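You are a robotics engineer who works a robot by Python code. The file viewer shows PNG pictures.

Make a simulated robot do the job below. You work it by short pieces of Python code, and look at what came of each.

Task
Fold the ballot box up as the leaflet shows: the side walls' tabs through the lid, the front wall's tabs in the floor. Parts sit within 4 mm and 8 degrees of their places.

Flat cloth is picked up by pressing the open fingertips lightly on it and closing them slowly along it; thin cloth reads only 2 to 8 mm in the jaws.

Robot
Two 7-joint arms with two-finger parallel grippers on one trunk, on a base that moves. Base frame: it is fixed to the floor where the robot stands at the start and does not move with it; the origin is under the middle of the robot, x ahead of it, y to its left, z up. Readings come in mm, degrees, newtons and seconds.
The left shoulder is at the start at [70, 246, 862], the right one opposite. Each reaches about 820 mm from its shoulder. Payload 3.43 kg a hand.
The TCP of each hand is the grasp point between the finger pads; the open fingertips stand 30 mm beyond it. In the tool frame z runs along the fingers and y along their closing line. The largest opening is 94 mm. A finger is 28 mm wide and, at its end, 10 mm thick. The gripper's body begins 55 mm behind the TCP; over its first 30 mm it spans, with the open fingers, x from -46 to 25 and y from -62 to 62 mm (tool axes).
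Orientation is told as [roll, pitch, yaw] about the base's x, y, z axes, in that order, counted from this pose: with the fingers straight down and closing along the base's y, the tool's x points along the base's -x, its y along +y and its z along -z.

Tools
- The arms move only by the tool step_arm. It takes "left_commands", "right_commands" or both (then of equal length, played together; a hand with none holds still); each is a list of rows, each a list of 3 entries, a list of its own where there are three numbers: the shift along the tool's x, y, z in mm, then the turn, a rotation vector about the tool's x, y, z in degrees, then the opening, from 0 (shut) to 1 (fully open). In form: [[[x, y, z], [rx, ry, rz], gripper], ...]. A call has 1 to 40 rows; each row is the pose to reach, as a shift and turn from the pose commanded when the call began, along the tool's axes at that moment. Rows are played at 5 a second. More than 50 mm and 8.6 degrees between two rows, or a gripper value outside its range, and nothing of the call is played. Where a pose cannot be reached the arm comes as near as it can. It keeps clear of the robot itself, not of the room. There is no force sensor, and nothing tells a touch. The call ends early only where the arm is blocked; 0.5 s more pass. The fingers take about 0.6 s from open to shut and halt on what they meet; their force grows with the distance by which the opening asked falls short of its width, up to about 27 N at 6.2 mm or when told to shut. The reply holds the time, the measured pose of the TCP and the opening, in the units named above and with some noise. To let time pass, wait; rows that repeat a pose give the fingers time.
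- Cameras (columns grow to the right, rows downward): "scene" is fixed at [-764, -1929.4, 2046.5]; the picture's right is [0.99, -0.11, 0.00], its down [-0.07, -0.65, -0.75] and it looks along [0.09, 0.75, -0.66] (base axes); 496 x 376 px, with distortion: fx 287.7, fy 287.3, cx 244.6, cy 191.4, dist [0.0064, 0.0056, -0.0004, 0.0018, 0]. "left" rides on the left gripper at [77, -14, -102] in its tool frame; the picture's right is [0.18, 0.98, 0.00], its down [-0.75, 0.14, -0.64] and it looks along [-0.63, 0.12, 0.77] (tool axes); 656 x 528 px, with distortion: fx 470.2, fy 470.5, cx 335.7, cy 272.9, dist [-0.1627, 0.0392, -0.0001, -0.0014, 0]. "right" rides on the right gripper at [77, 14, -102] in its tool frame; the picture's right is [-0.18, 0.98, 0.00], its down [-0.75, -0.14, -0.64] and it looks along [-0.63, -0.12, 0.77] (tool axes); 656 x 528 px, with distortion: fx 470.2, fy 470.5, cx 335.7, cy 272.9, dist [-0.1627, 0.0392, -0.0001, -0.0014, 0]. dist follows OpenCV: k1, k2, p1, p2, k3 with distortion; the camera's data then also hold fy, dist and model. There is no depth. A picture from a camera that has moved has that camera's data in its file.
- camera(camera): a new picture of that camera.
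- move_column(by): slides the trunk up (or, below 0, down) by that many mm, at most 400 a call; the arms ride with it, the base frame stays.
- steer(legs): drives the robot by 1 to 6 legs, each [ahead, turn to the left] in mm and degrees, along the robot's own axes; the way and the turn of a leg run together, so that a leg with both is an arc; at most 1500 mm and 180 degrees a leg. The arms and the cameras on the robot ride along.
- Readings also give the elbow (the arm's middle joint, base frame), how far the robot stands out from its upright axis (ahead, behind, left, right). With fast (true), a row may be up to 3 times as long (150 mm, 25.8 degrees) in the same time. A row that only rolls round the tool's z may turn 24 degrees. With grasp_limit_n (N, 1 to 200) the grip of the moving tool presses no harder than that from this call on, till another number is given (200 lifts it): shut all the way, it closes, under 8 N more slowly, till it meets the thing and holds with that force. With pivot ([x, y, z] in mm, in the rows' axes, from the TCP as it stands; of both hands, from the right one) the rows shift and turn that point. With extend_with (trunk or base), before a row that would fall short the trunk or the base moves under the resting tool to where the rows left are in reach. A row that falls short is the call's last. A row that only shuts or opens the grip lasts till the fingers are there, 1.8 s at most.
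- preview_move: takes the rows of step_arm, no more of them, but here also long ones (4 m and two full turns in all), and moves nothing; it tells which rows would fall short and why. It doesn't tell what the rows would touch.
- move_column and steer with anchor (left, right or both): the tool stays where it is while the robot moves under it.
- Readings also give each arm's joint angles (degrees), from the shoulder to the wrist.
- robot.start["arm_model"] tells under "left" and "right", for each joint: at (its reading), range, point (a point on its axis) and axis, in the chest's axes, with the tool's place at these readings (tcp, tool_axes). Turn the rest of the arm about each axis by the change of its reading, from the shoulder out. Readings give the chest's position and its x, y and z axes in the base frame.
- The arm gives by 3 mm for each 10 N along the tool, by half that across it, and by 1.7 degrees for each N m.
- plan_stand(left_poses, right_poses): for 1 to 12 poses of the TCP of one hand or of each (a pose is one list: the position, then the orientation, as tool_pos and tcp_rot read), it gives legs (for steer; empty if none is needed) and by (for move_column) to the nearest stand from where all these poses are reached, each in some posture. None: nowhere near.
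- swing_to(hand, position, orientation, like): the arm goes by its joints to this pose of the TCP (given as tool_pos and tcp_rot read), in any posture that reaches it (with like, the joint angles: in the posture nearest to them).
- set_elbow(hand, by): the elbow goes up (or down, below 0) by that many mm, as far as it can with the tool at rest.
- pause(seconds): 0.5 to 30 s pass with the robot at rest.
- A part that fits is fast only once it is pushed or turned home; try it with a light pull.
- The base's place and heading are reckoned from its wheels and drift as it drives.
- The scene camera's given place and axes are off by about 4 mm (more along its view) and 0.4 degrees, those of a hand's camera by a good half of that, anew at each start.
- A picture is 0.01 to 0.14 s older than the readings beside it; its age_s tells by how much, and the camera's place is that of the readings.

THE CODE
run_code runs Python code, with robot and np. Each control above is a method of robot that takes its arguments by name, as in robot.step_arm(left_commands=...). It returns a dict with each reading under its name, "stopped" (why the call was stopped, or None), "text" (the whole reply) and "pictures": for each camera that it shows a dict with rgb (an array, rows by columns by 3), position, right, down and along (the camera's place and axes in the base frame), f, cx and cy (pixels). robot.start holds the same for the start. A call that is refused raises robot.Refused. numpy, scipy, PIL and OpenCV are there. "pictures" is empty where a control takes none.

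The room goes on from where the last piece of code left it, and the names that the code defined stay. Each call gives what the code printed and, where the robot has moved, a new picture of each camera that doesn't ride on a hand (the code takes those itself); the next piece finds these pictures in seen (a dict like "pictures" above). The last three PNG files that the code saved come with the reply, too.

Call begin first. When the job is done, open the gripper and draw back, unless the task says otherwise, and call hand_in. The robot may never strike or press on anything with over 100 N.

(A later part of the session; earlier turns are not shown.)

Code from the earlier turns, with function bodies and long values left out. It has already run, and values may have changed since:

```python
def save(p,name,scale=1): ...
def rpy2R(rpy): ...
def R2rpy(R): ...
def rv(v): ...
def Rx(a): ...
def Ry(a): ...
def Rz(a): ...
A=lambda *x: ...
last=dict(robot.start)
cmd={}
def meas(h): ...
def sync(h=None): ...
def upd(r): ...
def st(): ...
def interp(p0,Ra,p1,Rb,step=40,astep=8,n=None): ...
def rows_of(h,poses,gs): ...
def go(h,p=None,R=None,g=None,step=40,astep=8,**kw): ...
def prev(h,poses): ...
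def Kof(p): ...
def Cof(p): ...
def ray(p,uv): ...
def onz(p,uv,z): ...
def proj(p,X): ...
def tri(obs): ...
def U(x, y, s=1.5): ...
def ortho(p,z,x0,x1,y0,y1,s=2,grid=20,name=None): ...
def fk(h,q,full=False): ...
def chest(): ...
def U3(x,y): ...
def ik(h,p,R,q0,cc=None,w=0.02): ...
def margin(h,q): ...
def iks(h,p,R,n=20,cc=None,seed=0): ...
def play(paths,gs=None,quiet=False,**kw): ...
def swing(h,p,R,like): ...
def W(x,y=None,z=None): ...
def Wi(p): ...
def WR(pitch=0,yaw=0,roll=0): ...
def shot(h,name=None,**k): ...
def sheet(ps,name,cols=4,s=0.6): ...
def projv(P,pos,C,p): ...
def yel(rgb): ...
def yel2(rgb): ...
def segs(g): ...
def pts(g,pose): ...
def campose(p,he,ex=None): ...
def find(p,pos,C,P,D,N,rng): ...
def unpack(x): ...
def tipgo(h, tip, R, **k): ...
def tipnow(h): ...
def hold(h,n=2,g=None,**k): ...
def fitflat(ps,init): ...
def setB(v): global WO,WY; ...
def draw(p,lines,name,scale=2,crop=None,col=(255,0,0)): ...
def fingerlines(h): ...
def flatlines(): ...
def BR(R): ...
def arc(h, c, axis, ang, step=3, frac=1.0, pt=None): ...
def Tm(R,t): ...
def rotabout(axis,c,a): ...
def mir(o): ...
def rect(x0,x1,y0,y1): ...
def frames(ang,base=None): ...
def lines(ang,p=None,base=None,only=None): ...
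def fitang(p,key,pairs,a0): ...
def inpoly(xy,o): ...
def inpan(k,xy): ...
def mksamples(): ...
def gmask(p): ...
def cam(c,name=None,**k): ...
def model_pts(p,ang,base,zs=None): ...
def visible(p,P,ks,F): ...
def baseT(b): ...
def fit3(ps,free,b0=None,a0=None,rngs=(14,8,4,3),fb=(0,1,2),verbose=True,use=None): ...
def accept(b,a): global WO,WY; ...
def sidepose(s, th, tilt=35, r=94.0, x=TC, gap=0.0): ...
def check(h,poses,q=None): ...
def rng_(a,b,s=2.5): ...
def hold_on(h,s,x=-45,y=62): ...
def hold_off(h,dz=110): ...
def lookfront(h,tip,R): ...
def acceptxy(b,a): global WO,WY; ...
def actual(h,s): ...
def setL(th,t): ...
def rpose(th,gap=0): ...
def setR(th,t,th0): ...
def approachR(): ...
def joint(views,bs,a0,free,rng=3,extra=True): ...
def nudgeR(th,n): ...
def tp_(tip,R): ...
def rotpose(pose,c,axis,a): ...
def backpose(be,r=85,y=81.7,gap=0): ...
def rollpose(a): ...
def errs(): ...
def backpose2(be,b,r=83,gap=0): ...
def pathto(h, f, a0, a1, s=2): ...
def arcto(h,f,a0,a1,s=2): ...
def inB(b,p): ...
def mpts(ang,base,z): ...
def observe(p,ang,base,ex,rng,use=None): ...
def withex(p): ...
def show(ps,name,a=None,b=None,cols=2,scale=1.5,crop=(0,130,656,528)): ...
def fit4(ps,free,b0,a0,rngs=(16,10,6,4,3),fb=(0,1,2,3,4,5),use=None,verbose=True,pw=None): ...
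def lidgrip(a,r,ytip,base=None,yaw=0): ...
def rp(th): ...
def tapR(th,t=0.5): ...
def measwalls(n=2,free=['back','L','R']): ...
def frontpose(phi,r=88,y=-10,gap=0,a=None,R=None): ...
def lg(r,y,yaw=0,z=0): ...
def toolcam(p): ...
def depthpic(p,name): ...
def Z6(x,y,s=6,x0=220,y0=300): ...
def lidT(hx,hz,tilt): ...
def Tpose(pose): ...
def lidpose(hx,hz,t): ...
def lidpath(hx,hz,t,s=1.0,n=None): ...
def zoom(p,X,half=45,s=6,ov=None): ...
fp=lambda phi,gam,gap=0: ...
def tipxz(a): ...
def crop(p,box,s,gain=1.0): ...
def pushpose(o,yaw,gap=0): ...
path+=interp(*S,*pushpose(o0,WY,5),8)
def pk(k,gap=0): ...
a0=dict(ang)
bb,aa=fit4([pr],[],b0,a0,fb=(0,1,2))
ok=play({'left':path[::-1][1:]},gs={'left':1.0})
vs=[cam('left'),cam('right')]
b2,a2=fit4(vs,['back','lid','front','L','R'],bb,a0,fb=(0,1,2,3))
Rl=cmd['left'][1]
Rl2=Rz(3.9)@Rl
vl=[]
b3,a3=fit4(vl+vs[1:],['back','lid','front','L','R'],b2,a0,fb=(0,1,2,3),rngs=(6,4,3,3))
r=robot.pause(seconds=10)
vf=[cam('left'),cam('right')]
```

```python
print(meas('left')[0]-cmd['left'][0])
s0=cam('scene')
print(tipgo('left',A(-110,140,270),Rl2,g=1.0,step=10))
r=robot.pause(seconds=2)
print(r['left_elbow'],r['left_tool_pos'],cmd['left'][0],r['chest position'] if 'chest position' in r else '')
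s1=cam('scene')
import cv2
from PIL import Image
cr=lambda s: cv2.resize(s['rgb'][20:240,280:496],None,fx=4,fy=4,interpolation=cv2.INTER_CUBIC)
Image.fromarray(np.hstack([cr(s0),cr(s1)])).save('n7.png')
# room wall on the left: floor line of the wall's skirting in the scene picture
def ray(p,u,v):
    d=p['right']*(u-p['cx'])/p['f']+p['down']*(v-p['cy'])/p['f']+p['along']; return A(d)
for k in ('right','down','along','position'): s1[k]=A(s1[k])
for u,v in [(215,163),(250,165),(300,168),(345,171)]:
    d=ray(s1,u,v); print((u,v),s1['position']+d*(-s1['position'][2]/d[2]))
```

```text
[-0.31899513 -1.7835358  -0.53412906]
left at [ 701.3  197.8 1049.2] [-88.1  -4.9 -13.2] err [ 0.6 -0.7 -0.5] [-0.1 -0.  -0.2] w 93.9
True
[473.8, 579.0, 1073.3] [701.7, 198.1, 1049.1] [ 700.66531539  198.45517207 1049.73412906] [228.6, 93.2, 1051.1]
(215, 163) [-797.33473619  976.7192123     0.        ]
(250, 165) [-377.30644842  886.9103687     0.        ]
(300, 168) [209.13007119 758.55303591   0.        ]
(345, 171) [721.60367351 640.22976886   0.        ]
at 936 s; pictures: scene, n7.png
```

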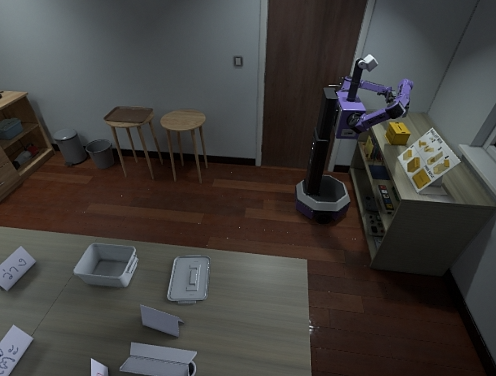

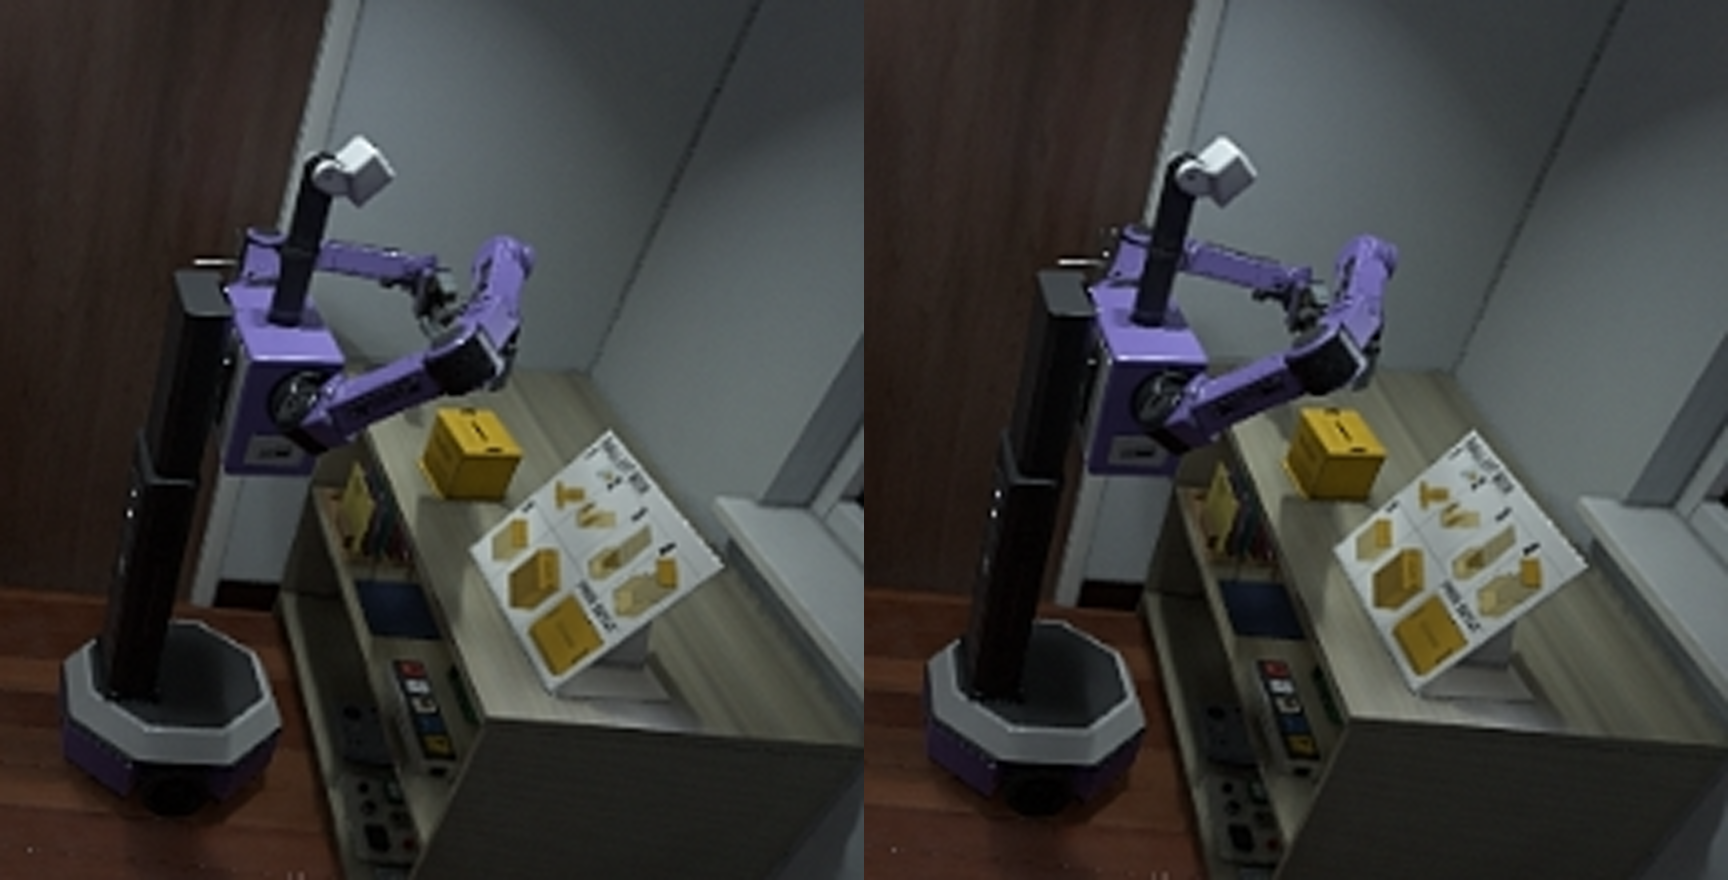

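```python
print(tipgo('left',A(-80,100,290),Rl2,g=1.0,step=10)); print(last['left_elbow'])
r=robot.set_elbow(hand='left',by=130); print(r['text'])
s1=cam('scene')
S0=robot.start['pictures']['scene']
cr=lambda s: cv2.resize(s['rgb'][40:180,250:390],None,fx=6,fy=6,interpolation=cv2.INTER_CUBIC)
Image.fromarray(np.hstack([cr(S0),cr(s1)])).save('n8.png')
cr2=lambda s: cv2.resize(s['rgb'],None,fx=1.8,fy=1.8,interpolation=cv2.INTER_CUBIC)
Image.fromarray(np.hstack([cr2(S0),cr2(s1)])).save('n9.png')
```

```text
left at [ 723.6  152.  1069.9] [-88.   -4.9 -13.2] err [ 0.7 -1.7  0.2] [ 0.  -0.  -0.1] w 93.9
True
[512.3, 554.6, 1095.8]
t: 939.4
left_tool_pos: [725.1, 154.9, 1069.3]
left_tcp_rot: [-88.1, -4.9, -13.1]
left_grip_width: 93.9
left_joint angles: [151.0, 45.3, 14.3, 106.1, 67.8, -82.3, -10.9]
left_elbow: [502.6, 495.6, 1222.6]
right_tool_pos: [593.6, -75.0, 1098.5]
right_tcp_rot: [-0.1, -9.8, 11.4]
right_grip_width: 93.5
right_joint angles: [145.7, 39.2, 72.1, 112.4, -18.5, -104.3, 78.0]
right_elbow: [361.2, -347.7, 1247.3]
trunk travel left (down, up): [-632.0, 208.0]
robot x, y, heading: [227.8, 93.7, -10.9]
stands out: [527.0, 272.0, 525.0, 477.0]
chest position: [227.3, 92.8, 1051.5]
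chest axes: [[0.982, -0.189, -0.0002], [0.189, 0.982, -0.0004], [0.0003, 0.0004, 1.0]]
at 939 s; pictures: scene, n8.png, n9.png
```

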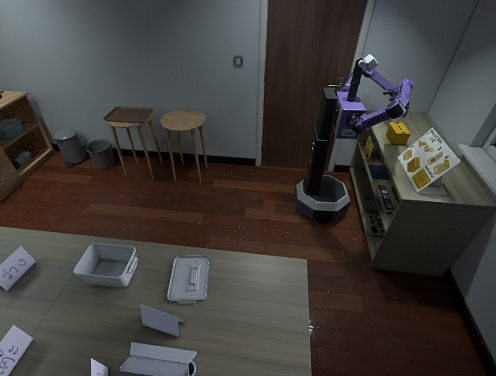

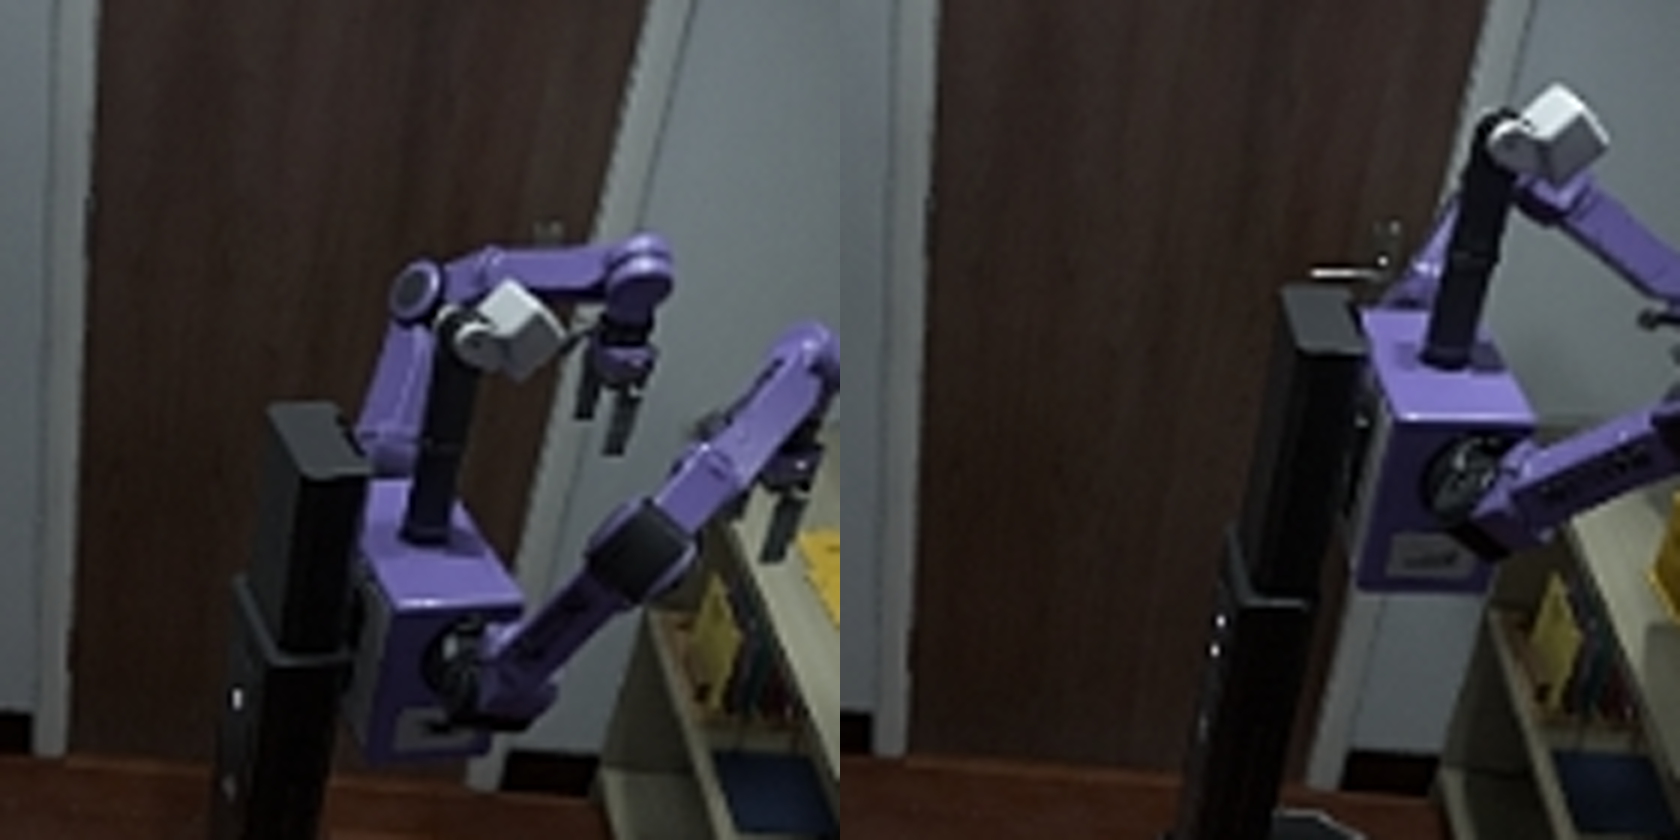

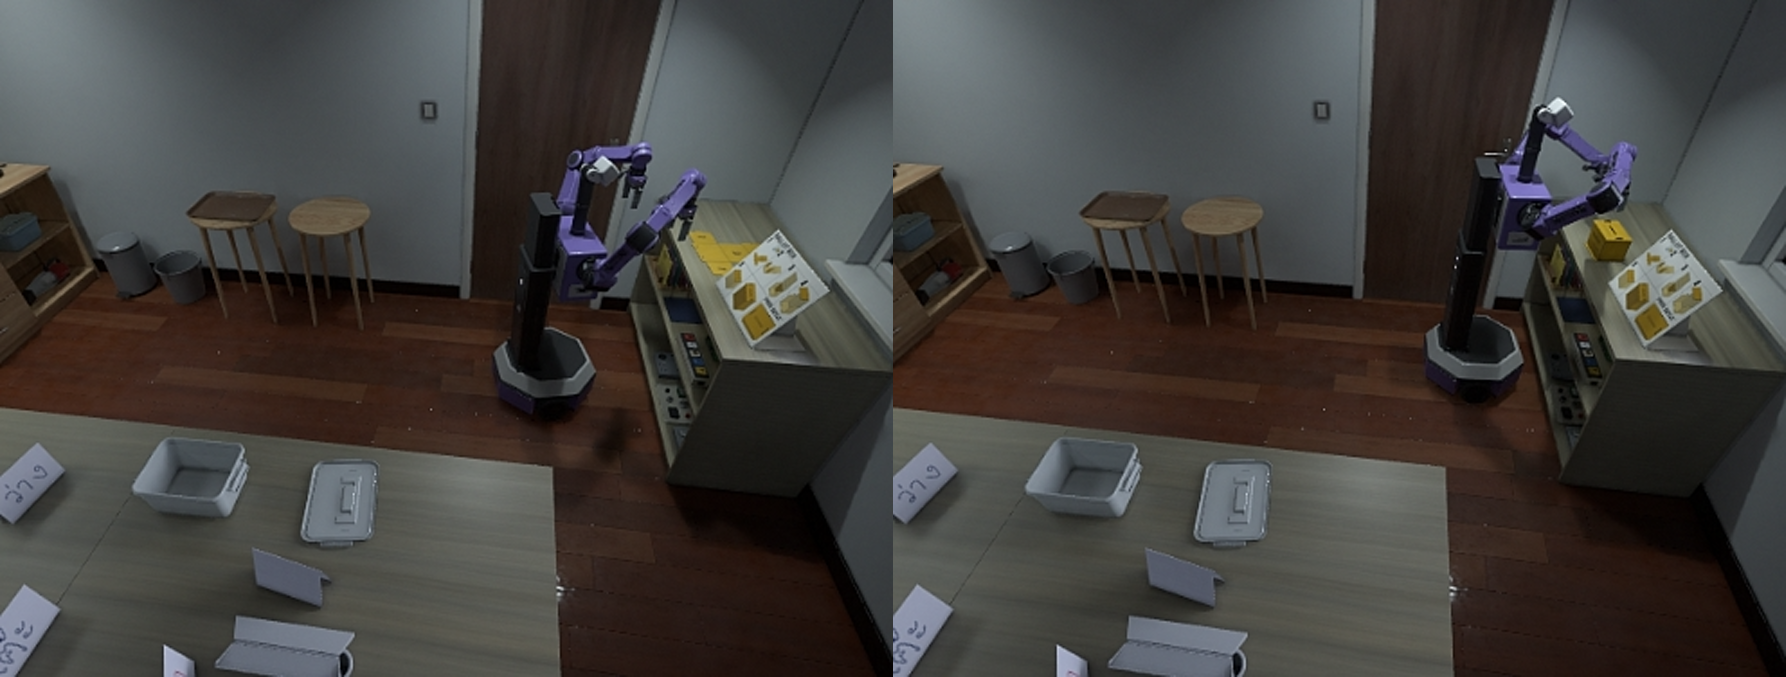

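Request:
hand_in()

```text
Handed in.
```

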